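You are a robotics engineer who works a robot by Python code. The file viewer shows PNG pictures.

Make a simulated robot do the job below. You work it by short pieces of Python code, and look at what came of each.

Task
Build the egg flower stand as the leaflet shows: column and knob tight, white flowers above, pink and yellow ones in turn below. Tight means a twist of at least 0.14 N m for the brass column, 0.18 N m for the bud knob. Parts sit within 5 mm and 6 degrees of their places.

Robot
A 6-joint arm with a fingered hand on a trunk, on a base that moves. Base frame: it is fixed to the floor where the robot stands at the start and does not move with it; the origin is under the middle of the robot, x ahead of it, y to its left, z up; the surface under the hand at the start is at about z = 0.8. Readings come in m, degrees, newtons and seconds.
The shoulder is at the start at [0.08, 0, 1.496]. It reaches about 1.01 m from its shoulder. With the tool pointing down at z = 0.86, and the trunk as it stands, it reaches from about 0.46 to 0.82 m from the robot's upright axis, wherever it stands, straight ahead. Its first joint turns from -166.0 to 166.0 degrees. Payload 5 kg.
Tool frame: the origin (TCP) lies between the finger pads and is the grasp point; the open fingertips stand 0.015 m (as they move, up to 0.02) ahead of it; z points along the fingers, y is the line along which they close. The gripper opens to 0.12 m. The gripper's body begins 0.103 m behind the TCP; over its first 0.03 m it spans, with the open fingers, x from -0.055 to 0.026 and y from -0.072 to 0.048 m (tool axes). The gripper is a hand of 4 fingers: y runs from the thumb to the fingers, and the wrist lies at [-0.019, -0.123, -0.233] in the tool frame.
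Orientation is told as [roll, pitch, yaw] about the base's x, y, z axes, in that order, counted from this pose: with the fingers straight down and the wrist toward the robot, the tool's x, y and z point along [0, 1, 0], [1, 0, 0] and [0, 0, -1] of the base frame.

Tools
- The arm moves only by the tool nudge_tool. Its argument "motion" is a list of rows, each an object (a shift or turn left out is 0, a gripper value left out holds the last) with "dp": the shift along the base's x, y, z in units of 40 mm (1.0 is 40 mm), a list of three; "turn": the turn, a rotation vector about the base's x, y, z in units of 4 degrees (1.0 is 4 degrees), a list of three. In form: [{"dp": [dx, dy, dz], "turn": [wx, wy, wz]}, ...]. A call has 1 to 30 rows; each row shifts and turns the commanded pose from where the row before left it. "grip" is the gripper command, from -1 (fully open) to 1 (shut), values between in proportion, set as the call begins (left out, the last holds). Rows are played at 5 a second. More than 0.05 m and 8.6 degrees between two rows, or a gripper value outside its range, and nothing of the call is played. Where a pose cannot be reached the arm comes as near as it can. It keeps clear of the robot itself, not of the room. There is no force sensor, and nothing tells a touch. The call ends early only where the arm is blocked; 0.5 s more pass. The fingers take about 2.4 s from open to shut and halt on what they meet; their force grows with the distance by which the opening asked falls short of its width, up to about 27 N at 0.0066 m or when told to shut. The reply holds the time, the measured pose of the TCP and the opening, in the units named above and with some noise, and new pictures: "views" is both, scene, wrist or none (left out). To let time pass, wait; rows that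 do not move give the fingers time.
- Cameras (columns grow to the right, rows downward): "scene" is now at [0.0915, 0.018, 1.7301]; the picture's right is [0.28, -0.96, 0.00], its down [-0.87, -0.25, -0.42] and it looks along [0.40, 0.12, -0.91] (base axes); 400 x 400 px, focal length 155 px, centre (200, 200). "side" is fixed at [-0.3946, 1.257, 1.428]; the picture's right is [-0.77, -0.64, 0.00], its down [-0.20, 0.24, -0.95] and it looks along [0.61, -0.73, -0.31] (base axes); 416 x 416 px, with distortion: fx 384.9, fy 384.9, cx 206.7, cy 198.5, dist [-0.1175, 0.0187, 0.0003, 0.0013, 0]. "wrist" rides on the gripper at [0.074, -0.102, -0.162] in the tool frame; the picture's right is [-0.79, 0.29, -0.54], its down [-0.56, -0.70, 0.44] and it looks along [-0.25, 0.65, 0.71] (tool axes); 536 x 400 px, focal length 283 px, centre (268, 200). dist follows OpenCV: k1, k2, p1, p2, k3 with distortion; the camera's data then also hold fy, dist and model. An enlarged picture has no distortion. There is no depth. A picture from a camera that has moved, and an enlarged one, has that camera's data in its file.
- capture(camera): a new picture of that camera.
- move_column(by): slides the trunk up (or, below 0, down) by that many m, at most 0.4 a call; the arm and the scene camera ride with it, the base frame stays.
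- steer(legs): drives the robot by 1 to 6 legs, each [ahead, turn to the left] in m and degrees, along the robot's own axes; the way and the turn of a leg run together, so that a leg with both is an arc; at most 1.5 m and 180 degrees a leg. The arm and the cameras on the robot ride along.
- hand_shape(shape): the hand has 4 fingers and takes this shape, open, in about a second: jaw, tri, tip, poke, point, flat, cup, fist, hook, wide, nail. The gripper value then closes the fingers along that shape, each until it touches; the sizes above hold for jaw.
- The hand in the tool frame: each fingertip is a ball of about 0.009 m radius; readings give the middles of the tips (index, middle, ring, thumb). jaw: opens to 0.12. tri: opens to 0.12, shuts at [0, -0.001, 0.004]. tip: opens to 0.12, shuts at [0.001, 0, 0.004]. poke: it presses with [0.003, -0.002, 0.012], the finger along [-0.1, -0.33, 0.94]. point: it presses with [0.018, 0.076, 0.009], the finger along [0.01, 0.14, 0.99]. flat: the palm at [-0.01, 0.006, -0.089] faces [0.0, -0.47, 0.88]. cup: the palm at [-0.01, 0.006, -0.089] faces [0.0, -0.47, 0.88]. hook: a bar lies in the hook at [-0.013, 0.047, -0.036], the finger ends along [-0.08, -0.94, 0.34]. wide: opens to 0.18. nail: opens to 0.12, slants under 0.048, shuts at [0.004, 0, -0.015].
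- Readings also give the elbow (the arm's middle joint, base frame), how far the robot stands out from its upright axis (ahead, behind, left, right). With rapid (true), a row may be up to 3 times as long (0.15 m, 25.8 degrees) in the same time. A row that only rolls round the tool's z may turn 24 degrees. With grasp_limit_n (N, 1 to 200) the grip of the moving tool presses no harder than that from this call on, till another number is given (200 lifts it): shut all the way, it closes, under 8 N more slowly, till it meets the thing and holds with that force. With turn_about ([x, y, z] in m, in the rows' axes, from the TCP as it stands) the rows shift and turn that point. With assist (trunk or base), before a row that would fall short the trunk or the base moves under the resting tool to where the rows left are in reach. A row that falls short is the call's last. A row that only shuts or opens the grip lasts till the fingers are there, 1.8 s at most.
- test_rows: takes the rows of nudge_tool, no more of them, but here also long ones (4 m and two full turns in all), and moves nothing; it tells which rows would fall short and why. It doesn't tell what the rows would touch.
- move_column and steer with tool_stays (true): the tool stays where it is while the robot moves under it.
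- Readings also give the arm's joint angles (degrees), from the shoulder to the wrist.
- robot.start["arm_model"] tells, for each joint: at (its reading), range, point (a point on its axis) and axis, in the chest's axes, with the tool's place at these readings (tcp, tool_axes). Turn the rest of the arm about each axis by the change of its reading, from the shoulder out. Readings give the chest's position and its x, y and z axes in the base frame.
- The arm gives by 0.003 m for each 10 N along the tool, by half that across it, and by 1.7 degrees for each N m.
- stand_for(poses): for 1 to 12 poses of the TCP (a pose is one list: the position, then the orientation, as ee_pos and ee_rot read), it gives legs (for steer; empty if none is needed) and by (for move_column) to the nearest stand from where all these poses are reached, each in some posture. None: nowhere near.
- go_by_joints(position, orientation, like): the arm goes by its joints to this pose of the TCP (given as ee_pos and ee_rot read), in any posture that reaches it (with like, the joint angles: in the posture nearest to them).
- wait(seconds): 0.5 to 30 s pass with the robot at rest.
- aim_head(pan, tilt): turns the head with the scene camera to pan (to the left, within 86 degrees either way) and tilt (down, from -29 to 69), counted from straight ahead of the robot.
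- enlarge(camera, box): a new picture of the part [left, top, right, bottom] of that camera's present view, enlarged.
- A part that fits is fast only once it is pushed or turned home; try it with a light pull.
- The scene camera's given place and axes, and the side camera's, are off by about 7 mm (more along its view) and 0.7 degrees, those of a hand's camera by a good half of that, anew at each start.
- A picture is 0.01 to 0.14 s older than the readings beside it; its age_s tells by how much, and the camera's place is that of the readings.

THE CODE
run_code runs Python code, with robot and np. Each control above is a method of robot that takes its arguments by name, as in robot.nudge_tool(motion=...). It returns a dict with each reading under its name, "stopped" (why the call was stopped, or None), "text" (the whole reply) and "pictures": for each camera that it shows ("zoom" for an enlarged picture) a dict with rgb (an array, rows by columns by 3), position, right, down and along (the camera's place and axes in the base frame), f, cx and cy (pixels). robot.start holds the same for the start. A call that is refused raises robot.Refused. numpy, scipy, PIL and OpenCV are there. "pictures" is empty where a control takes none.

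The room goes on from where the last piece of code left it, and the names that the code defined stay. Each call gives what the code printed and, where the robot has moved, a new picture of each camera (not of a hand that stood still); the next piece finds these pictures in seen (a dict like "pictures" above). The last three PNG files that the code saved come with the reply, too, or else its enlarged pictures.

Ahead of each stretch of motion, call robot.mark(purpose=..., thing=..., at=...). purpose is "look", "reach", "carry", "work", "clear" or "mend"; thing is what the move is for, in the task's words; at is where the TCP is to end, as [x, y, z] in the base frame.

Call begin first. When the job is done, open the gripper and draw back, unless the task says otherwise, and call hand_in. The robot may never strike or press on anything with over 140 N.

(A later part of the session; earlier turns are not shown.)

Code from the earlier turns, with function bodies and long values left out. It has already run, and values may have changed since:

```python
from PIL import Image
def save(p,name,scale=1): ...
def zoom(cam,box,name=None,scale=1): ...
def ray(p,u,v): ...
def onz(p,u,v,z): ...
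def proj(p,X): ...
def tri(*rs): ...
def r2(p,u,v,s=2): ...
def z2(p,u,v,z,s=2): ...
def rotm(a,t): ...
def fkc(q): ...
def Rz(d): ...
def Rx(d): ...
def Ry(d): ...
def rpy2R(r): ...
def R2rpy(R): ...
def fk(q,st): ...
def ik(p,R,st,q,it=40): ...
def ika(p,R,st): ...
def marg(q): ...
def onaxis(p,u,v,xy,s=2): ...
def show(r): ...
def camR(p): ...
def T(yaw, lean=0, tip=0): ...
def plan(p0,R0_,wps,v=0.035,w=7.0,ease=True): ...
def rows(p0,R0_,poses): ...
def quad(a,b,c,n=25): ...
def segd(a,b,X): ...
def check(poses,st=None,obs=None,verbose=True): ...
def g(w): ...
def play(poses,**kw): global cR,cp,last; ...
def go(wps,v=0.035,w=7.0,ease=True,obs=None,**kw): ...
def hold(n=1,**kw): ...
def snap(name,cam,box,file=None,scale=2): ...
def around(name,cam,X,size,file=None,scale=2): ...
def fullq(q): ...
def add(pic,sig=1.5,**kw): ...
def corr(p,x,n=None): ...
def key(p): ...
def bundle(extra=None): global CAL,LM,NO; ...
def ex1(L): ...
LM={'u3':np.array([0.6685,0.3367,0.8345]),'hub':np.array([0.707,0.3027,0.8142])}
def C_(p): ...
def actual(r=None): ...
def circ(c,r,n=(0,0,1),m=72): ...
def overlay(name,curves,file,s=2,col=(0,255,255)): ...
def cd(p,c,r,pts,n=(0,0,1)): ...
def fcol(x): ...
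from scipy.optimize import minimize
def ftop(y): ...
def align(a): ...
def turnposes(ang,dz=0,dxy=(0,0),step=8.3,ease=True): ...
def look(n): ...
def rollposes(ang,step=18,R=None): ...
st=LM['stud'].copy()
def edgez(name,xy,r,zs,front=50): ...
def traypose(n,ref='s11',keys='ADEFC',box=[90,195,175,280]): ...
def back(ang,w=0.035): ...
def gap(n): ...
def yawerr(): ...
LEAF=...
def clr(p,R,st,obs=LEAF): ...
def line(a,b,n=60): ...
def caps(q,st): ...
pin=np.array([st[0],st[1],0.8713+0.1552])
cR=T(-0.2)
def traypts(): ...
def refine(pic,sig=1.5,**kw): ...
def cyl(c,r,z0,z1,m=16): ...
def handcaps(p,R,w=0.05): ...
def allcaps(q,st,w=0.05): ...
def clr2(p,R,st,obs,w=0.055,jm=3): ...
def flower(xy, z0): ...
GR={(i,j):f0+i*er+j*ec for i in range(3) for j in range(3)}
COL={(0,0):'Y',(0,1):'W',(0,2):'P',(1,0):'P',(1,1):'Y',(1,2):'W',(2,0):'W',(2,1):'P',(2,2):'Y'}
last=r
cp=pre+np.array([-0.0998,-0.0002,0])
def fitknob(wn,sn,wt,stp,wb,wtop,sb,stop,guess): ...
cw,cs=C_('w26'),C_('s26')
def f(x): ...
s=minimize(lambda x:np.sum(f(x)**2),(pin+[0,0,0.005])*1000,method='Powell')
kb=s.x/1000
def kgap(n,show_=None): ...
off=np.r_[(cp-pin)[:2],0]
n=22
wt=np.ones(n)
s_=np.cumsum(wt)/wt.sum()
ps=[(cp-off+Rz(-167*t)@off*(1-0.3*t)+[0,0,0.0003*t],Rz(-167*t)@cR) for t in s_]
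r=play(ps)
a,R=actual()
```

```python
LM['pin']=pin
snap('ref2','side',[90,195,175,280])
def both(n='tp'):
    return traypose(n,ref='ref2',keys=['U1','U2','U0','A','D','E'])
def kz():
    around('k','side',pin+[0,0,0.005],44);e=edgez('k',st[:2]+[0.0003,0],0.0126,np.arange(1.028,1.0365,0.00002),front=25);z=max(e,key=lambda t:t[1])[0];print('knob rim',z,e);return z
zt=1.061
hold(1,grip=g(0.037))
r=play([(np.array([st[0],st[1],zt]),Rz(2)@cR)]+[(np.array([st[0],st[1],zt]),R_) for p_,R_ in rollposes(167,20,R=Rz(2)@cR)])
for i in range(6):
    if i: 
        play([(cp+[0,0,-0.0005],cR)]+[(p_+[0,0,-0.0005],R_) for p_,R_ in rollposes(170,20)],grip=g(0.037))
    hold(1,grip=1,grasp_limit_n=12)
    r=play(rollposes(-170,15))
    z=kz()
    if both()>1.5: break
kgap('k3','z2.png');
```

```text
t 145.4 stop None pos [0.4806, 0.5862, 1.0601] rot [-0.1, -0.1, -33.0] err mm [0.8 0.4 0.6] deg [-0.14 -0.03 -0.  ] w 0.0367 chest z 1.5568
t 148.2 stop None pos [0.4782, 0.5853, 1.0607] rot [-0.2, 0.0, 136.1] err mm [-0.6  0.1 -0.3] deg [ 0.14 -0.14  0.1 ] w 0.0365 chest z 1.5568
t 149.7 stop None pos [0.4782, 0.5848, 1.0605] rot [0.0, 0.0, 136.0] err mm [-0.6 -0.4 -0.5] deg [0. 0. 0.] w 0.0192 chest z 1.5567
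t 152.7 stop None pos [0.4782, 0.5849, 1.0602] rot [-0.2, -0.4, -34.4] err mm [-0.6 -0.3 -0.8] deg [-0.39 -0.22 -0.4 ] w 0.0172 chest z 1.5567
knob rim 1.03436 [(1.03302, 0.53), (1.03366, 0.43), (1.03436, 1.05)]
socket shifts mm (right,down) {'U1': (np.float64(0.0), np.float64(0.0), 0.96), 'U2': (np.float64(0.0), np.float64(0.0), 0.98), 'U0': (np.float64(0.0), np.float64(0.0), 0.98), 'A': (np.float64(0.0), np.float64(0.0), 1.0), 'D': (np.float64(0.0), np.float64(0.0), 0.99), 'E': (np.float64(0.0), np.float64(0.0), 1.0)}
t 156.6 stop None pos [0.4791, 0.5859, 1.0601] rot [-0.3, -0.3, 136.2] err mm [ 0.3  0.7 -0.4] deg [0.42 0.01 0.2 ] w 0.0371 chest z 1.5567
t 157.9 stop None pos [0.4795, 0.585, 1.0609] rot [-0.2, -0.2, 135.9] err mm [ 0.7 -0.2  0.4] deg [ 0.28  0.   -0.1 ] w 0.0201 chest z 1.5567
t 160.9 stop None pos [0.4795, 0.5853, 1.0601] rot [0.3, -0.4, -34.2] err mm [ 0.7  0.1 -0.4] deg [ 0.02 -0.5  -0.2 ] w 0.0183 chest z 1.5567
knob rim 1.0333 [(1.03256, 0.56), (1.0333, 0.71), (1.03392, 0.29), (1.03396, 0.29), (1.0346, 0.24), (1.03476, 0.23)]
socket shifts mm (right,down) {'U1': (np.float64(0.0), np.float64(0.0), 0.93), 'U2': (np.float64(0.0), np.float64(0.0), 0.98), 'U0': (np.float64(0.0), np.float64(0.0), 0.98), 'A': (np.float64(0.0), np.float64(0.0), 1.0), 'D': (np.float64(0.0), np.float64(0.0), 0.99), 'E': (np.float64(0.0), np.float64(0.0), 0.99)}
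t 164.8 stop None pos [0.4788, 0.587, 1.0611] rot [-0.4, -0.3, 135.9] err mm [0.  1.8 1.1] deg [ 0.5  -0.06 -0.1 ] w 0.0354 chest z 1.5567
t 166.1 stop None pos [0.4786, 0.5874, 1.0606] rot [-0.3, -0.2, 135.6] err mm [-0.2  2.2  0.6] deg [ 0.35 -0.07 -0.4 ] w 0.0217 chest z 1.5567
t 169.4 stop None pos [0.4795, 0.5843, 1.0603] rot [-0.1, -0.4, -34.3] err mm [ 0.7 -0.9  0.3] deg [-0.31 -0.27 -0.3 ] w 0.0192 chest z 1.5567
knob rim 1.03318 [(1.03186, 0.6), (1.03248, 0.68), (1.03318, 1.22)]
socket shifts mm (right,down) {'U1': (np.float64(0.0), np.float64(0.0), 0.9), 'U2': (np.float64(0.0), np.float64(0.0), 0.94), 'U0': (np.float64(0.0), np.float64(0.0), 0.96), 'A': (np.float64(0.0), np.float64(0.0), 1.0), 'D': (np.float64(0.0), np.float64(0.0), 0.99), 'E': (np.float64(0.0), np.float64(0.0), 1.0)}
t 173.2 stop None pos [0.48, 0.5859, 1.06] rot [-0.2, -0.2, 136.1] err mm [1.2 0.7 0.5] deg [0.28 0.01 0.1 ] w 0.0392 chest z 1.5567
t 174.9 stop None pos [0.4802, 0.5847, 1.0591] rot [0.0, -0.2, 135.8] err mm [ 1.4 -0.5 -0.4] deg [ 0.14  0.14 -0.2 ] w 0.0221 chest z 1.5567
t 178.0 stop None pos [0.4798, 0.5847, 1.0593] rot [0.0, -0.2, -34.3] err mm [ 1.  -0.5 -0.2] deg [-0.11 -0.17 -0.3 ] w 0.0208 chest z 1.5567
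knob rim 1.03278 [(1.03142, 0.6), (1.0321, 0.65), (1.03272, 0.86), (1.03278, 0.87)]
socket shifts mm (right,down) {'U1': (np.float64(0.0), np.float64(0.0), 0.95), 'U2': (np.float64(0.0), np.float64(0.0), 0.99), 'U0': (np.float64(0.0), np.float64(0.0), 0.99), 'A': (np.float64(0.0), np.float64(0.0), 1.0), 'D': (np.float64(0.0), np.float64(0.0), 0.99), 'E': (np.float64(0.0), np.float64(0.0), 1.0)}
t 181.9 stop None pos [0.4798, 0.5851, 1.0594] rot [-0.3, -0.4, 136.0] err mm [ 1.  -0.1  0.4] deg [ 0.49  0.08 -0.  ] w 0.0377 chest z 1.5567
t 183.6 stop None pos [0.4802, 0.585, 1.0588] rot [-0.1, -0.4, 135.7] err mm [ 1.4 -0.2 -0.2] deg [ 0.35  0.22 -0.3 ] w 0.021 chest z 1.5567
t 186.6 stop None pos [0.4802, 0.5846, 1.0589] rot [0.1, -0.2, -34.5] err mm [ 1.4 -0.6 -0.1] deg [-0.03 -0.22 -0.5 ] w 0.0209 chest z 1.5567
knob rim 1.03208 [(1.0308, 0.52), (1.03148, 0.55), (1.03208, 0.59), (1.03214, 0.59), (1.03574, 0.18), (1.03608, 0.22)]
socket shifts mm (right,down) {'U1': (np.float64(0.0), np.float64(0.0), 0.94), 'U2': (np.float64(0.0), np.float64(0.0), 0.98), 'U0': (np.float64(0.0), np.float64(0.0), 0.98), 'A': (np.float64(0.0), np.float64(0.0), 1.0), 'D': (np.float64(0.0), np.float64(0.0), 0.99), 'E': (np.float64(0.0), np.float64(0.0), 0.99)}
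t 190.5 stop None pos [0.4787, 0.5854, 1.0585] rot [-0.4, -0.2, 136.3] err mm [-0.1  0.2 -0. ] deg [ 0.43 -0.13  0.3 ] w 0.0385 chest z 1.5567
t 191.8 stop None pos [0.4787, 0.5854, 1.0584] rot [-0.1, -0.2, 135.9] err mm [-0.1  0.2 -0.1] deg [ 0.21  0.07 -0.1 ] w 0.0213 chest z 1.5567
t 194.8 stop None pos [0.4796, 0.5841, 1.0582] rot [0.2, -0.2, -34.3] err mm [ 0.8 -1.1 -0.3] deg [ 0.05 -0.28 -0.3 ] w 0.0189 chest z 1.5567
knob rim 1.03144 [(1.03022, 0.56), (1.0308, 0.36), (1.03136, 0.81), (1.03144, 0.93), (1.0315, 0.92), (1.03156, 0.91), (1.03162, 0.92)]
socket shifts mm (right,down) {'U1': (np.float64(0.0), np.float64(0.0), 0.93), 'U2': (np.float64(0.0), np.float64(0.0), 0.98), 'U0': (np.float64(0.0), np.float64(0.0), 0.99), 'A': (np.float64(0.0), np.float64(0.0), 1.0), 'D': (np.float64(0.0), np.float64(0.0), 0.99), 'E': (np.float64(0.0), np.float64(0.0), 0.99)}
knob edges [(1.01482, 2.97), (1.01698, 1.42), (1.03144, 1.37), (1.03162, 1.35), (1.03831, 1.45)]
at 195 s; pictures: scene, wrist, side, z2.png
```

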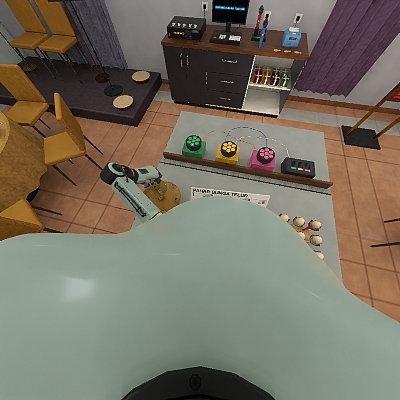

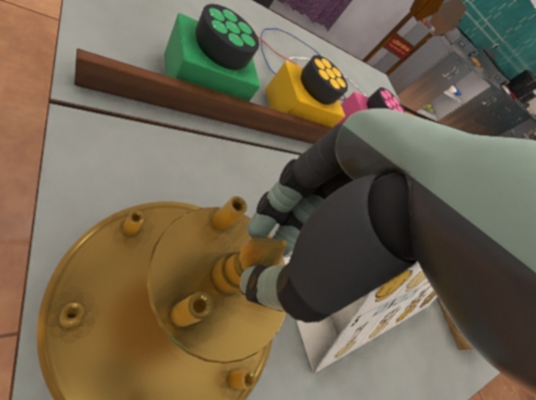

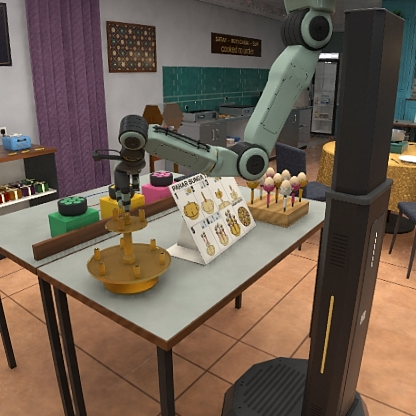

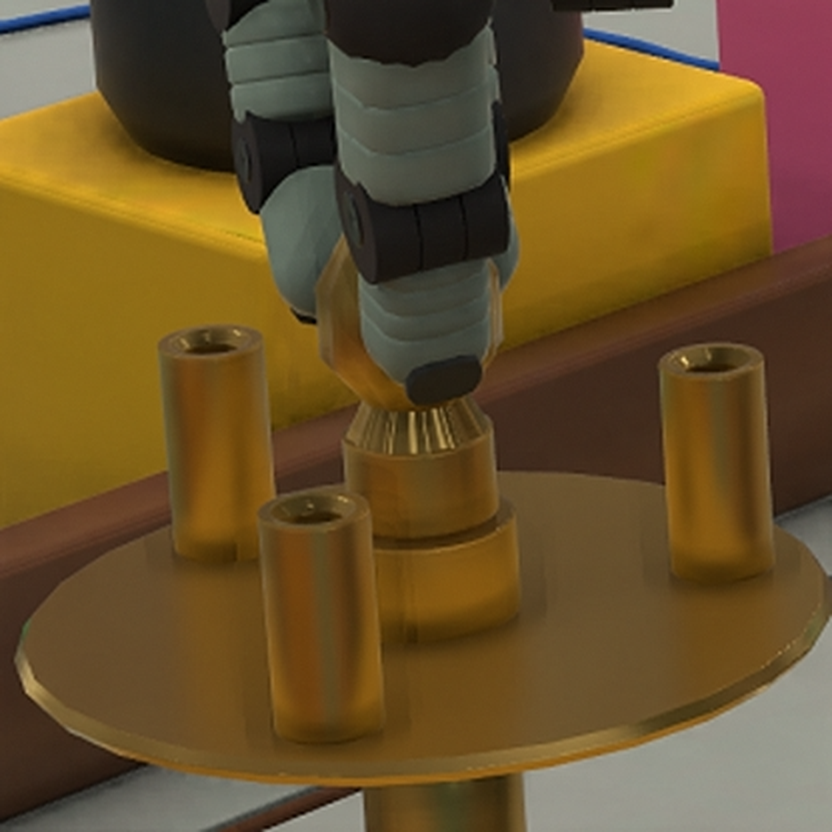

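```python
play([(cp+[0,0,-0.0005],cR)]+[(p_+[0,0,-0.0005],R_) for p_,R_ in rollposes(170,20)],grip=g(0.037))
hold(1,grip=1,grasp_limit_n=12)
r=play(rollposes(-170,15));z=kz();m=both()
if m<1.5:
    play([(cp+[0,0,-0.0005],cR)]+[(p_+[0,0,-0.0005],R_) for p_,R_ in rollposes(150,20)],grip=g(0.037))
    r=hold(1,grip=1,grasp_limit_n=20);print('yaw err',yawerr(),r['fingertips'])
    for ang in (80,30):
        r=play(rollposes(-ang,10));z=kz();m=both();print('yaw err',yawerr(),r['fingertips'])
        if m>1.5 or yawerr()[2]>0.25: break
kgap('k4','z2.png');
```

```text
t 198.7 stop None pos [0.4788, 0.5871, 1.0582] rot [-0.5, -0.3, 135.9] err mm [0.  1.9 0.2] deg [ 0.57 -0.13 -0.1 ] w 0.0375 chest z 1.5567
t 200.4 stop None pos [0.4791, 0.5867, 1.0579] rot [-0.5, -0.3, 135.8] err mm [ 0.3  1.5 -0.1] deg [ 0.57 -0.13 -0.2 ] w 0.0197 chest z 1.5567
t 203.5 stop None pos [0.4786, 0.5844, 1.0575] rot [0.3, -0.4, -34.2] err mm [-0.2 -0.8 -0.5] deg [ 0.02 -0.5  -0.2 ] w 0.019 chest z 1.5567
knob rim 1.03032 [(1.02962, 0.6), (1.03032, 0.78), (1.03044, 0.58), (1.03098, 0.38), (1.03118, 0.25), (1.03206, 0.29)]
socket shifts mm (right,down) {'U1': (np.float64(0.0), np.float64(0.0), 0.91), 'U2': (np.float64(0.0), np.float64(0.0), 0.99), 'U0': (np.float64(0.0), np.float64(0.0), 0.99), 'A': (np.float64(0.0), np.float64(0.0), 1.0), 'D': (np.float64(0.0), np.float64(0.0), 0.99), 'E': (np.float64(0.0), np.float64(0.0), 0.99)}
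t 207.2 stop None pos [0.4784, 0.5855, 1.0582] rot [-0.3, -0.2, 116.0] err mm [-0.4  0.3  0.7] deg [ 0.31 -0.18 -0.  ] w 0.0375 chest z 1.5567
t 208.8 stop None pos [0.4784, 0.5852, 1.0583] rot [-0.2, -0.2, 115.8] err mm [-0.4  0.   0.8] deg [ 0.27 -0.09 -0.2 ] w 0.0189 chest z 1.5567
yaw err [ 0.26 -0.11 -0.14] [[0.0105, 0.0169, 0.0054], [-0.0117, 0.017, 0.005], [-0.0328, -0.008, -0.0723], [0.0003, -0.0209, 0.0028]]
t 211.2 stop None pos [0.4783, 0.5853, 1.0579] rot [-0.2, 0.0, 35.8] err mm [-0.5  0.1  0.4] deg [-0.16 -0.12 -0.2 ] w 0.0184 chest z 1.5567
knob rim 1.03074 [(1.02934, 0.7), (1.03002, 0.5), (1.03074, 0.91)]
socket shifts mm (right,down) {'U1': (np.float64(0.0), np.float64(0.0), 0.76), 'U2': (np.float64(0.0), np.float64(0.0), 0.92), 'U0': (np.float64(0.0), np.float64(0.0), 0.73), 'A': (np.float64(0.0), np.float64(0.0), 1.0), 'D': (np.float64(0.0), np.float64(0.0), 0.98), 'E': (np.float64(0.0), np.float64(0.0), 0.99)}
yaw err [-0.19 -0.13 -0.27] [[0.0114, 0.0159, 0.0048], [-0.0121, 0.0167, 0.0037], [-0.0333, -0.0044, -0.0778], [-0.0014, -0.0212, 0.0031]]
t 212.4 stop None pos [0.4783, 0.5852, 1.058] rot [0.2, -0.4, 5.9] err mm [-0.5  0.   0.5] deg [ 0.24 -0.38 -0.1 ] w 0.0186 chest z 1.5561
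knob rim 1.0306 [(1.02914, 0.73), (1.02918, 0.73), (1.02992, 0.57), (1.0306, 0.88), (1.03064, 0.88)]
socket shifts mm (right,down) {'U1': (np.float64(-0.2), np.float64(0.0), 0.73), 'U2': (np.float64(0.0), np.float64(0.0), 0.97), 'U0': (np.float64(0.2), np.float64(0.0), 0.76), 'A': (np.float64(0.0), np.float64(0.0), 1.0), 'D': (np.float64(0.0), np.float64(0.0), 0.98), 'E': (np.float64(0.0), np.float64(0.0), 0.99)}
yaw err [ 0.11 -0.31 -0.05] [[0.011, 0.0178, 0.0053], [-0.0121, 0.0167, 0.0037], [-0.0333, -0.0045, -0.0783], [0.0009, -0.021, 0.0025]]
knob edges [(1.01401, 1.14), (1.01482, 3.03), (1.02916, 1.09), (1.03063, 1.32), (1.03723, 0.94), (1.03738, 0.97)]
at 212 s; pictures: scene, wrist, side, z2.png
```

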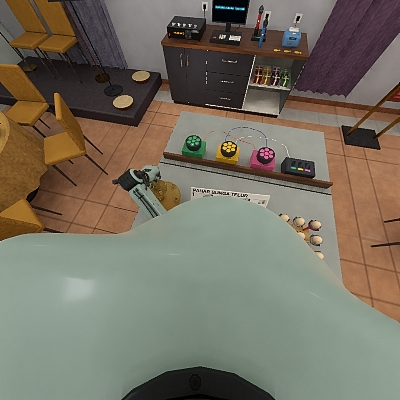

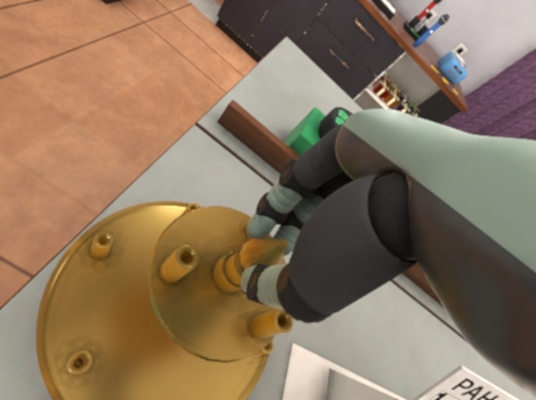

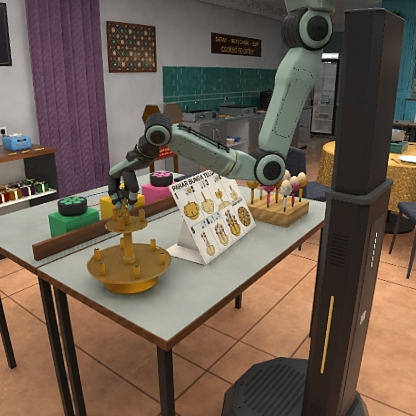

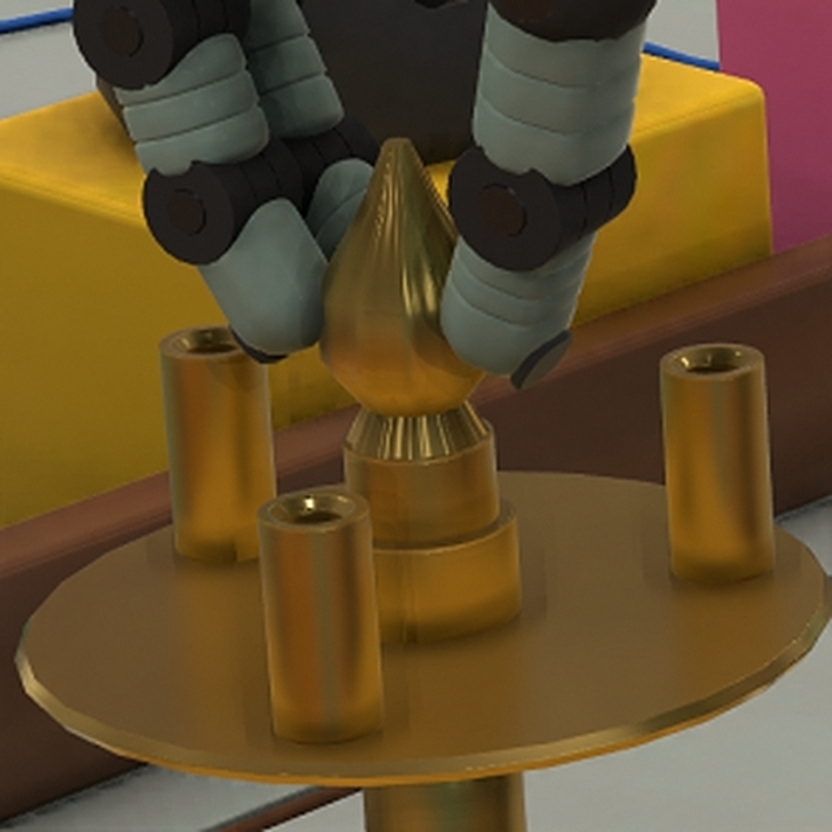

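```python
for ang in (20,20):
    r=play(rollposes(-ang,8));z=kz();m=both();print('yaw err',yawerr(),r['fingertips'],r['joint angles'])
    around('kw','wrist',pin+[0,0,0.02],110,'z1.png')
    if m>1.5 or yawerr()[2]>0.4: break
kgap('k5','z2.png');
```

```text
t 213.8 stop None pos [0.4782, 0.5855, 1.0578] rot [0.0, -0.4, -14.2] err mm [-0.6  0.3  0.3] deg [-0.1  -0.39 -0.2 ] w 0.0191 chest z 1.5561
knob rim 1.03054 [(1.02908, 0.56), (1.0298, 0.57), (1.02984, 0.57), (1.03054, 0.86), (1.03402, 0.35), (1.0343, 0.33), (1.03456, 0.3), (1.03462, 0.28), (1.03484, 0.29), (1.03496, 0.27), (1.03518, 0.3)]
socket shifts mm (right,down) {'U1': (np.float64(-0.8), np.float64(0.0), 0.8), 'U2': (np.float64(0.2), np.float64(0.4), 0.91), 'U0': (np.float64(0.8), np.float64(-0.2), 0.75), 'A': (np.float64(0.0), np.float64(0.0), 1.0), 'D': (np.float64(0.0), np.float64(0.0), 0.98), 'E': (np.float64(0.0), np.float64(0.0), 0.99)}
yaw err [-0.04 -0.33 -0.12] [[0.011, 0.0178, 0.0053], [-0.0121, 0.0167, 0.0037], [-0.0333, -0.0045, -0.0783], [0.0009, -0.021, 0.0025]] [-60.0, 15.4, 0.0, 100.7, -36.5, -101.5, 62.0]
t 215.6 stop None pos [0.4781, 0.5859, 1.0578] rot [-0.3, -0.1, -33.8] err mm [-0.7  0.7  0.3] deg [-0.3   0.08  0.2 ] w 0.0185 chest z 1.5566
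knob rim 1.03054 [(1.02908, 0.58), (1.02982, 0.6), (1.03028, 0.58), (1.03054, 0.67), (1.03412, 0.21), (1.0344, 0.22), (1.03544, 0.2)]
socket shifts mm (right,down) {'U1': (np.float64(-1.0), np.float64(0.0), 0.87), 'U2': (np.float64(0.4), np.float64(0.4), 0.94), 'U0': (np.float64(1.0), np.float64(-0.2), 0.95), 'A': (np.float64(0.0), np.float64(0.0), 1.0), 'D': (np.float64(0.0), np.float64(0.0), 0.99), 'E': (np.float64(0.0), np.float64(0.0), 0.99)}
yaw err [-0.37  0.1   0.25] [[0.0118, 0.0165, 0.0047], [-0.0121, 0.0167, 0.0037], [-0.0333, -0.0045, -0.0783], [-0.0016, -0.0197, 0.0023]] [-61.2, 21.2, 0.0, 92.0, -40.4, -111.6, 79.1]
knob edges [(1.01473, 2.68), (1.02907, 0.83), (1.02982, 0.89), (1.03054, 1.02), (1.03723, 1.15)]
at 216 s; pictures: scene, wrist, side, z1.png, z2.png
```

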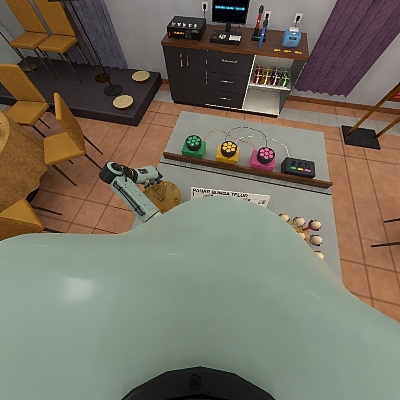

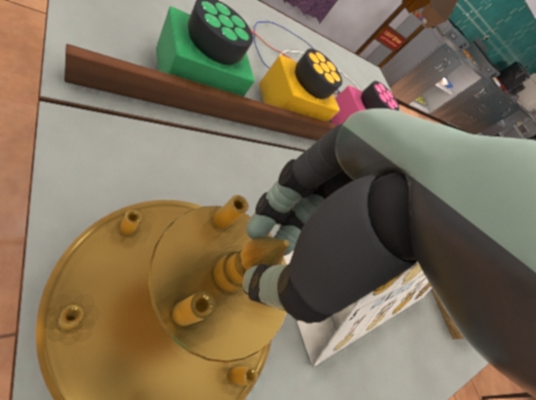

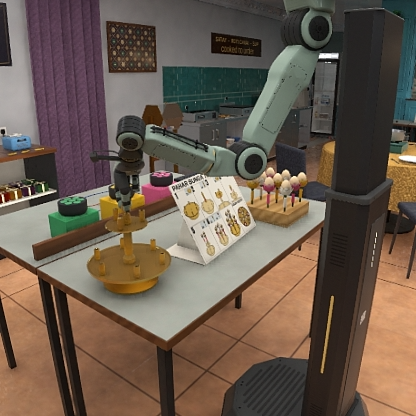

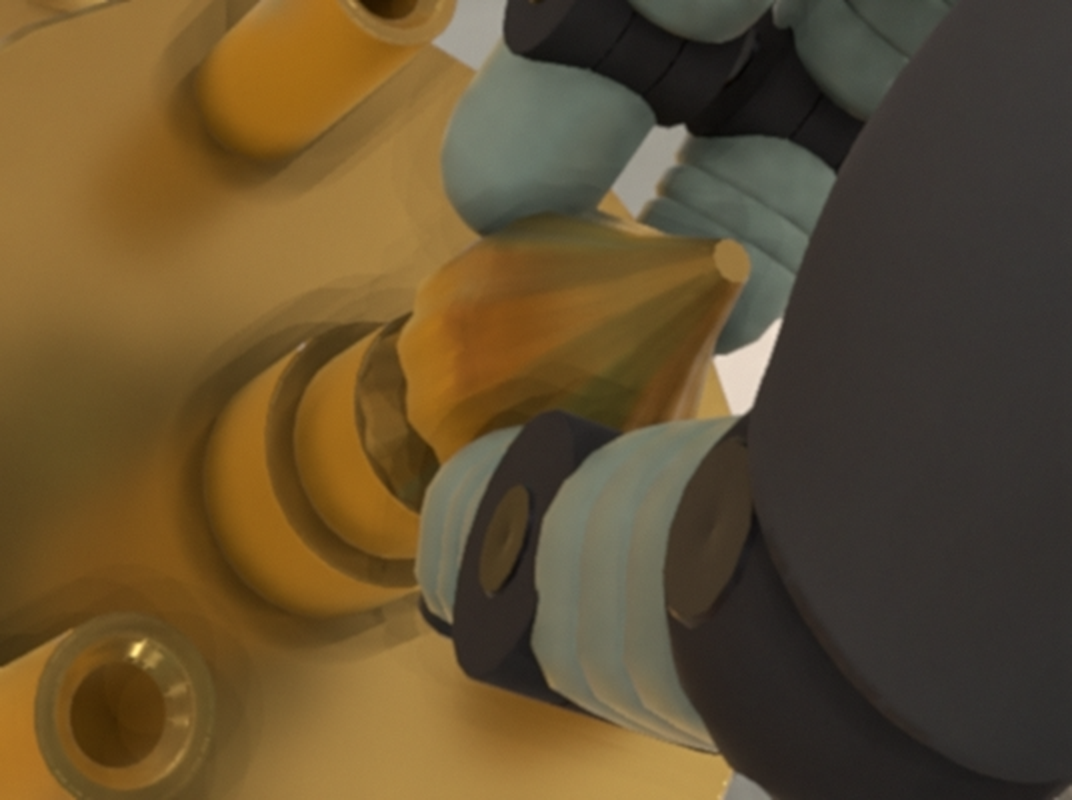

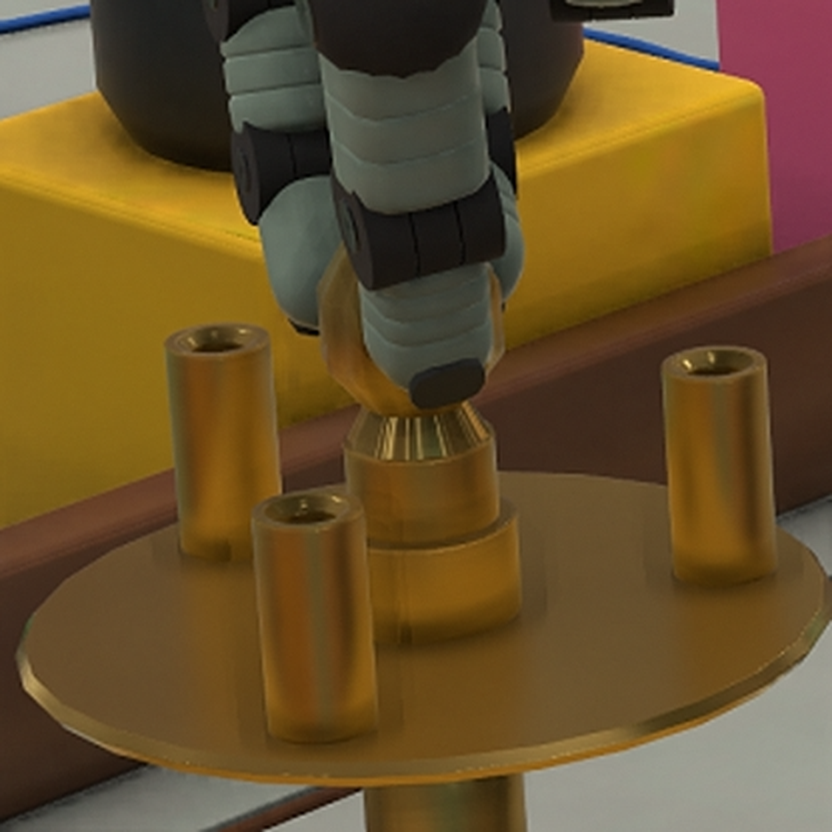

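```python
print('loaded',yawerr(),last['joint angles'])
r=hold(1,grip=g(0.037));print('free',yawerr(),last['joint angles']);both();kz();
```

```text
loaded [-0.37  0.1   0.25] [-61.2, 21.2, 0.0, 92.0, -40.4, -111.6, 79.1]
t 217.2 stop None pos [0.4778, 0.5848, 1.0587] rot [-0.3, -0.1, -34.0] err mm [-1.  -0.4  1.2] deg [-0.3   0.08 -0.  ] w 0.0391 chest z 1.5574
free [-0.3   0.15 -0.05] [-61.2, 21.3, 0.0, 92.0, -40.3, -111.9, 79.3]
socket shifts mm (right,down) {'U1': (np.float64(-0.8), np.float64(0.0), 0.85), 'U2': (np.float64(0.4), np.float64(0.4), 0.93), 'U0': (np.float64(0.8), np.float64(-0.2), 0.93), 'A': (np.float64(0.0), np.float64(0.0), 1.0), 'D': (np.float64(0.0), np.float64(0.0), 0.99), 'E': (np.float64(0.0), np.float64(0.0), 0.99)}
knob rim 1.03584 [(1.02914, 0.46), (1.0299, 0.48), (1.03058, 0.48), (1.03584, 1.01)]
at 217 s; pictures: scene, wrist, side, 365_zoom.png, 367_zoom.png
```

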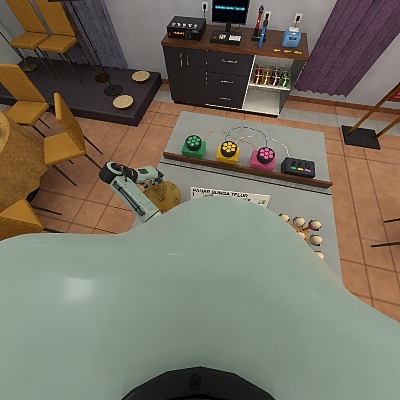

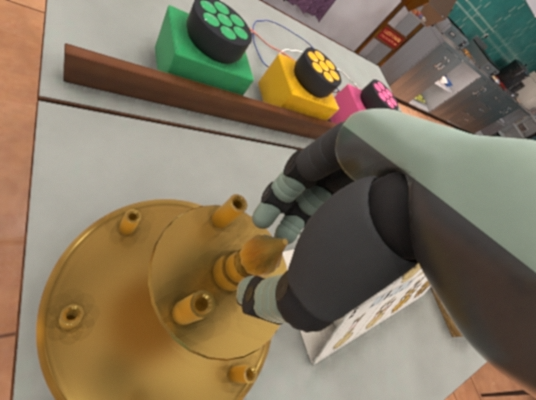

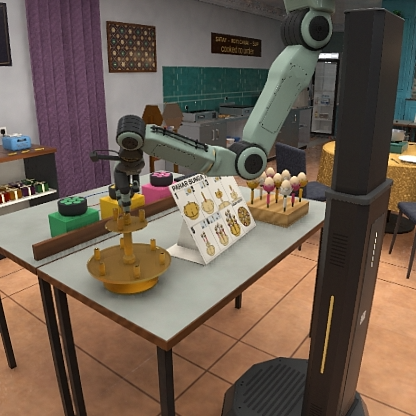

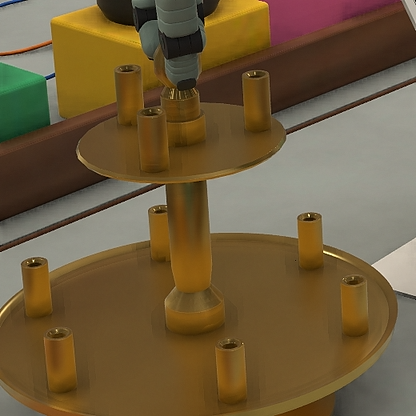

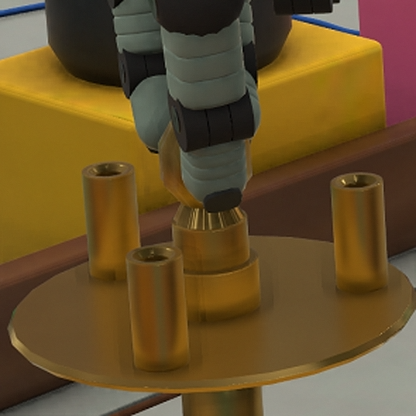

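```python
play(rollposes(50,18))
r=hold(1,grip=1,grasp_limit_n=25);print('gripped',yawerr(),r['fingertips'],r['joint angles'])
ims=[]
def kpic():
    p=around('kk','side',pin+[0,0,0.012],26);ims.append(np.asarray(p['rgb']).astype(np.uint8));Image.fromarray(np.hstack(ims)).save('z1.png')
kpic();y0=yawerr()[2]
for ang in (14,12):
    r=play(rollposes(-ang,6));m=both();print('yaw err',yawerr(),r['fingertips'],r['joint angles']);kpic()
    if m>3 or yawerr()[2]-y0>0.55: break
```

```text
t 219.0 stop None pos [0.4776, 0.5853, 1.0577] rot [-0.4, -0.1, 15.9] err mm [-1.2  0.1  0.2] deg [-0.36 -0.21 -0.1 ] w 0.0389 chest z 1.5574
t 220.7 stop None pos [0.4779, 0.5854, 1.0576] rot [-0.2, -0.2, 16.0] err mm [-0.9  0.2  0.1] deg [-0.14 -0.25 -0.  ] w 0.0206 chest z 1.5574
gripped [-0.24 -0.19  0.01] [[0.0115, 0.0167, 0.004], [-0.0124, 0.0182, 0.0041], [-0.033, -0.0091, -0.0712], [0.0002, -0.0208, 0.0027]] [-54.4, 9.3, 0.0, 109.3, -22.3, -88.2, 33.0]
t 221.9 stop None pos [0.4793, 0.5868, 1.0573] rot [0.0, 0.1, 2.0] err mm [ 0.5  1.6 -0.2] deg [-0.   0.1 -0. ] w 0.0187 chest z 1.5561
socket shifts mm (right,down) {'U1': (np.float64(-1.0), np.float64(0.0), 0.74), 'U2': (np.float64(0.4), np.float64(0.4), 0.96), 'U0': (np.float64(1.0), np.float64(-0.4), 0.72), 'A': (np.float64(0.0), np.float64(0.0), 1.0), 'D': (np.float64(0.0), np.float64(0.0), 0.99), 'E': (np.float64(0.0), np.float64(0.0), 0.99)}
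yaw err [-0.17  0.14  0.03] [[0.0117, 0.0164, 0.0048], [-0.0108, 0.0185, 0.0049], [-0.0328, -0.0049, -0.0775], [-0.0031, -0.0202, 0.0027]] [-57.4, 11.9, 0.0, 105.9, -29.9, -94.2, 47.0]
t 222.7 stop None pos [0.4795, 0.587, 1.0572] rot [0.1, -0.2, -9.9] err mm [ 0.7  1.8 -0.3] deg [ 0.06 -0.21  0.1 ] w 0.0181 chest z 1.5561
socket shifts mm (right,down) {'U1': (np.float64(-1.3), np.float64(0.0), 0.8), 'U2': (np.float64(0.4), np.float64(0.4), 0.93), 'U0': (np.float64(1.3), np.float64(-0.4), 0.67), 'A': (np.float64(0.0), np.float64(0.0), 1.0), 'D': (np.float64(0.0), np.float64(0.0), 0.98), 'E': (np.float64(0.0), np.float64(0.0), 0.99)}
yaw err [ 0.   -0.14  0.11] [[0.0113, 0.0146, 0.004], [-0.0108, 0.0185, 0.0049], [-0.0328, -0.0049, -0.0775], [-0.0034, -0.0199, 0.003]] [-59.4, 14.4, 0.0, 102.1, -34.9, -99.5, 58.2]
at 223 s; pictures: scene, wrist, side, z1.png
```

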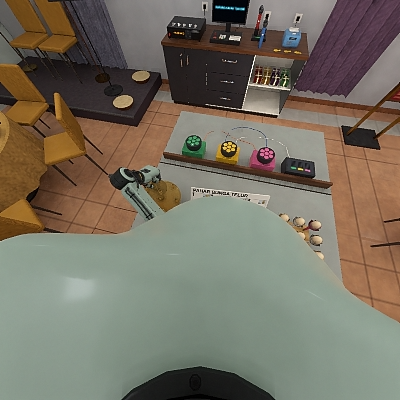

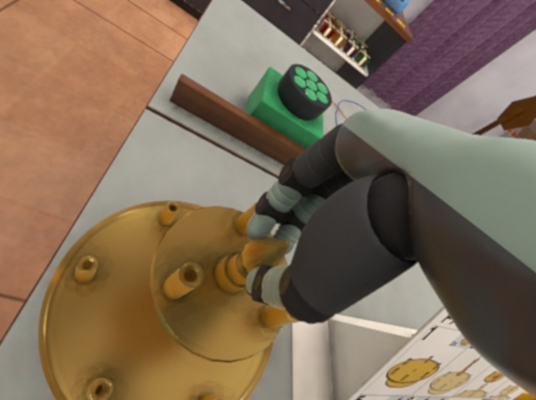

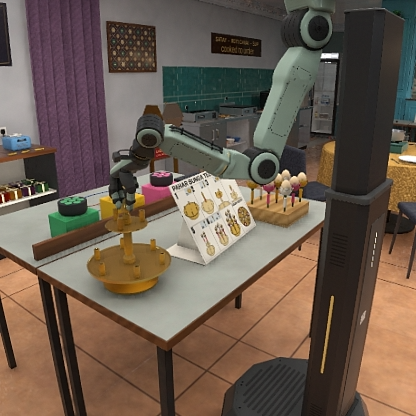

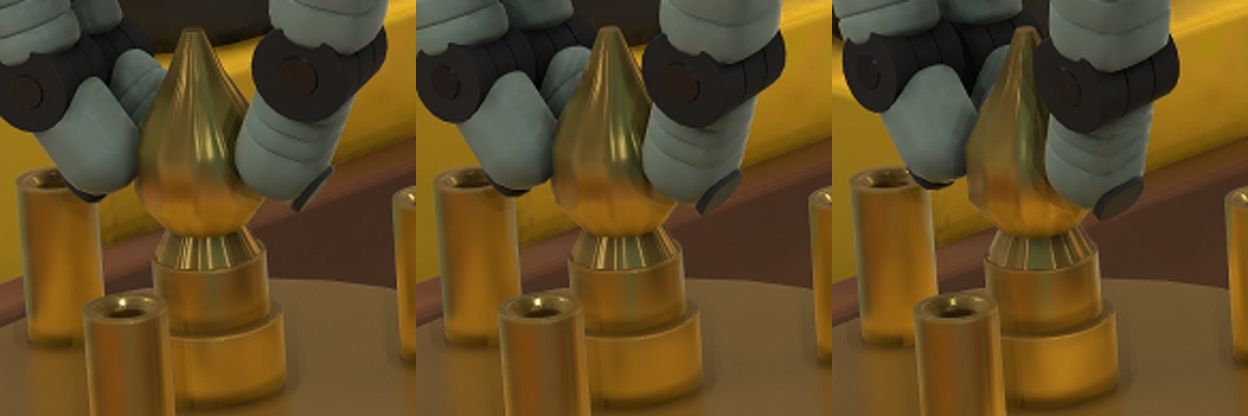

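```python
w_a=snap('ka','wrist',[215,205,322,285])
r=play(rollposes(-18,6));m=both();print('yaw err',yawerr(),r['fingertips'],r['joint angles']);kpic()
w_b=snap('kb','wrist',[215,205,322,285])
Image.fromarray(np.hstack([np.asarray(w_a['rgb']),np.asarray(w_b['rgb'])]).astype(np.uint8)).save('z2.png')
```

```text
t 224.0 stop None pos [0.4797, 0.5873, 1.0572] rot [-0.1, -0.4, -27.8] err mm [ 0.9  2.1 -0.3] deg [-0.28 -0.31  0.2 ] w 0.0171 chest z 1.5561
socket shifts mm (right,down) {'U1': (np.float64(-1.5), np.float64(-0.2), 0.83), 'U2': (np.float64(0.6), np.float64(0.6), 0.96), 'U0': (np.float64(1.3), np.float64(-0.4), 0.84), 'A': (np.float64(0.0), np.float64(0.0), 1.0), 'D': (np.float64(0.0), np.float64(0.0), 0.98), 'E': (np.float64(0.0), np.float64(0.0), 0.99)}
yaw err [-0.17 -0.22  0.2 ] [[0.0113, 0.0146, 0.004], [-0.0128, 0.0175, 0.0056], [-0.0328, -0.0049, -0.0775], [-0.0056, -0.02, 0.0028]] [-61.1, 19.4, 0.0, 94.8, -39.8, -108.4, 74.2]
at 224 s; pictures: scene, wrist, side, z1.png, z2.png
```

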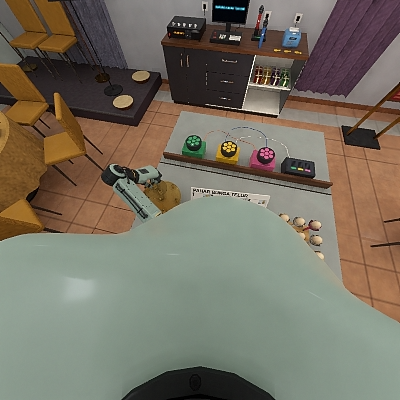

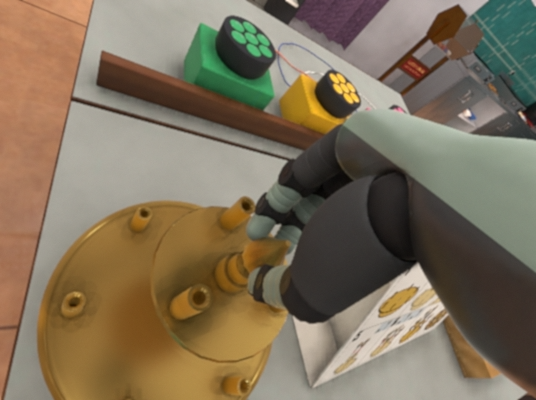

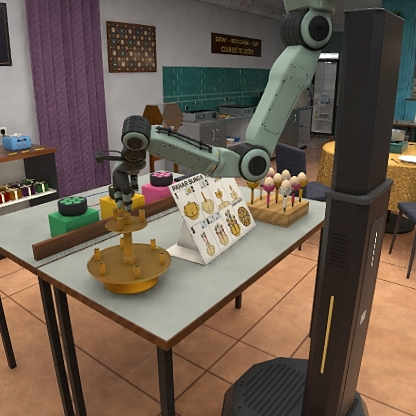

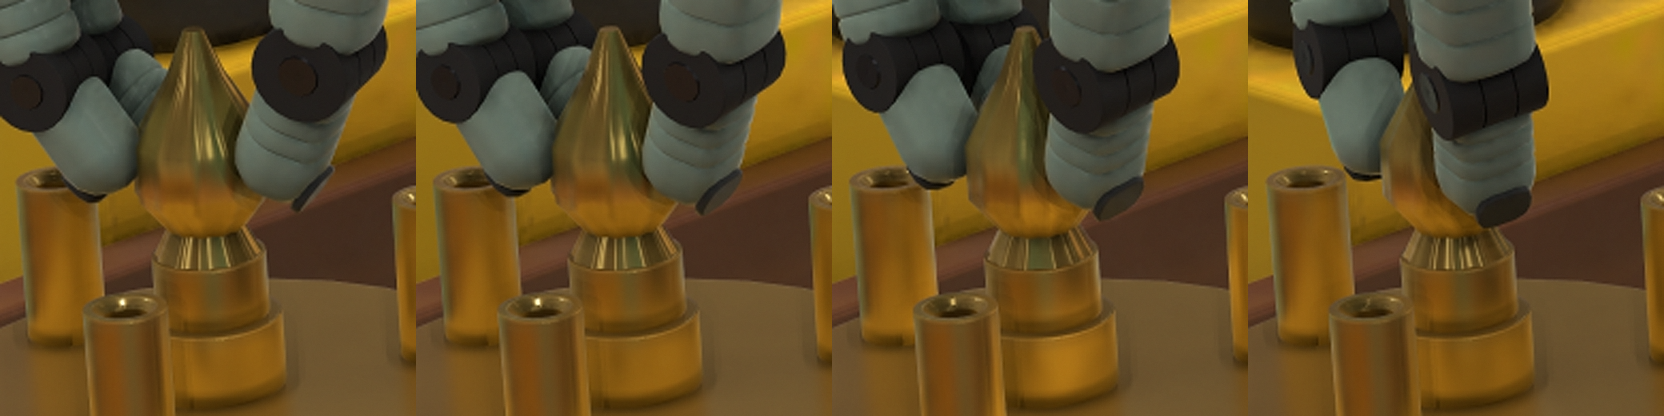

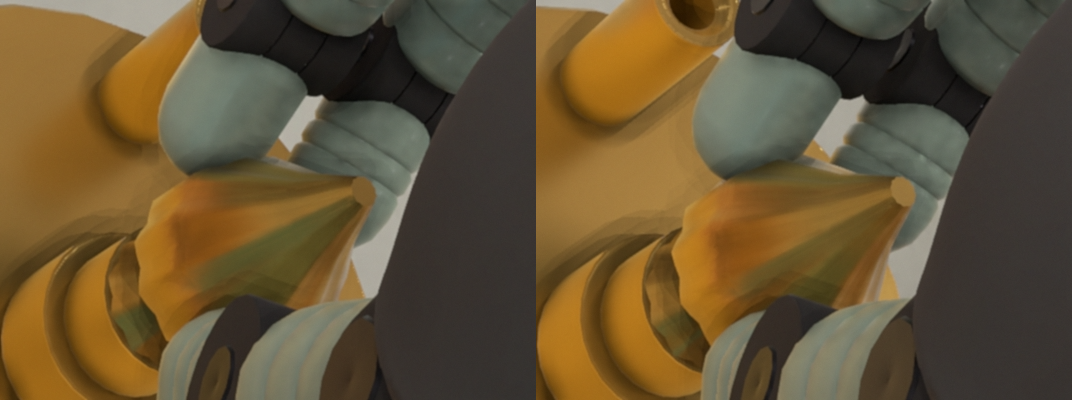

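```python
print('loaded',yawerr(),last['joint angles'],actual()[0]-cp)
robot.mark(purpose='clear',thing='bud knob',at=[0.49,0.57,1.13])
r=hold(1,grip=g(0.056));print('free',yawerr(),last['joint angles'],actual()[0]-cp);both();kz();
kgap('k6','z2.png');
```

```text
loaded [-0.17 -0.22  0.2 ] [-61.1, 19.4, 0.0, 94.8, -39.8, -108.4, 74.2] [ 0.0008  0.0016 -0.0002]
t 225.7 stop None pos [0.4779, 0.586, 1.0566] rot [-0.1, -0.3, -28.5] err mm [-0.9  0.8 -0.9] deg [-0.23 -0.22 -0.5 ] w 0.0561 chest z 1.5572
free [-0.25 -0.17 -0.46] [-61.1, 19.5, 0.0, 94.5, -39.8, -108.8, 74.6] [-0.0004 -0.0001 -0.0011]
socket shifts mm (right,down) {'U1': (np.float64(-1.3), np.float64(0.0), 0.85), 'U2': (np.float64(0.4), np.float64(0.4), 0.95), 'U0': (np.float64(1.0), np.float64(-0.4), 0.92), 'A': (np.float64(0.0), np.float64(0.0), 1.0), 'D': (np.float64(0.0), np.float64(0.0), 0.99), 'E': (np.float64(0.0), np.float64(0.0), 0.99)}
knob rim 1.03042 [(1.02914, 0.53), (1.0292, 0.54), (1.02982, 0.35), (1.03042, 0.8), (1.03046, 0.8), (1.0311, 0.35), (1.03116, 0.33), (1.03122, 0.32), (1.03144, 0.28), (1.0315, 0.27)]
knob edges [(1.01479, 2.92), (1.03045, 1.2)]
at 226 s; pictures: scene, wrist, side, z2.png
```

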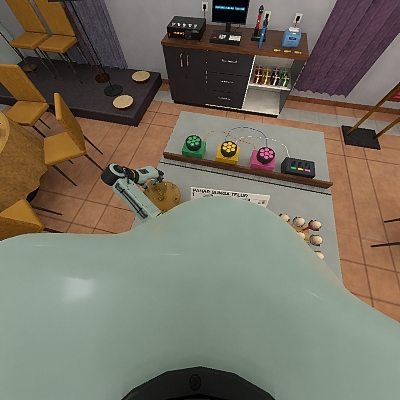

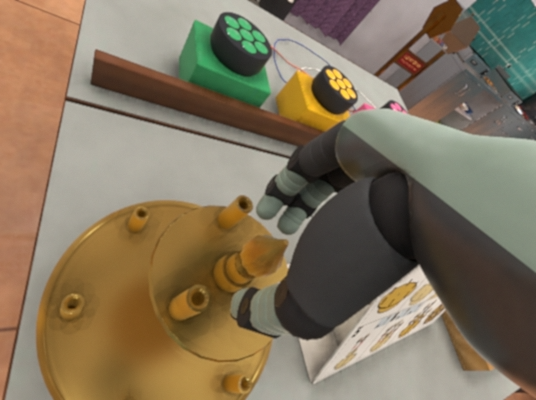

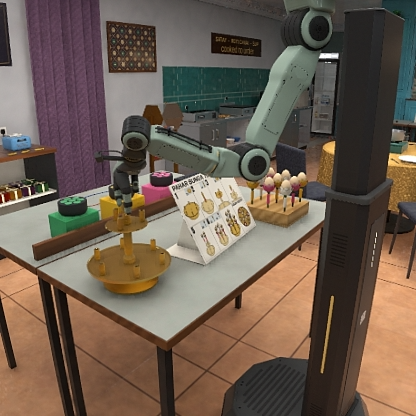

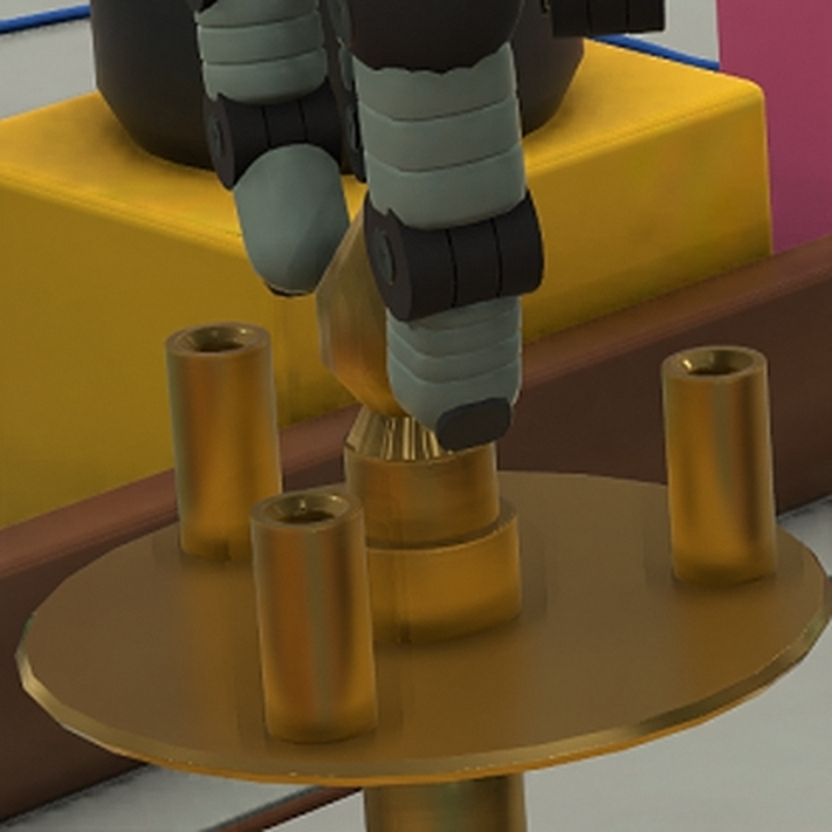

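```python
robot.mark(purpose='look',thing='egg flowers',at=[float(x) for x in cp])
r=robot.aim_head(pan=-45,tilt=62);last=r
around('cf2','scene',[0.43,-0.24,0.94],70,'z1.png')
snap('sf2','side',[243,162,313,232],'z2.png')
for ij in GR: print(ij,COL[ij],(proj(C_('cf2'),np.r_[GR[ij],0.977])*2).round(),(proj(C_('sf2'),np.r_[GR[ij],0.977])*2).round())
```

```text
(0, 0) Y [210. 370.] [121. 214.]
(0, 1) W [312. 276.] [226. 171.]
(0, 2) P [409. 187.] [324. 130.]
(1, 0) P [322. 460.] [312. 249.]
(1, 1) Y [424. 361.] [413. 203.]
(1, 2) W [520. 267.] [507. 161.]
(2, 0) W [442. 556.] [514. 285.]
(2, 1) P [543. 450.] [611. 237.]
(2, 2) Y [638. 351.] [701. 192.]
at 227 s; pictures: scene, wrist, side, z1.png, z2.png
```

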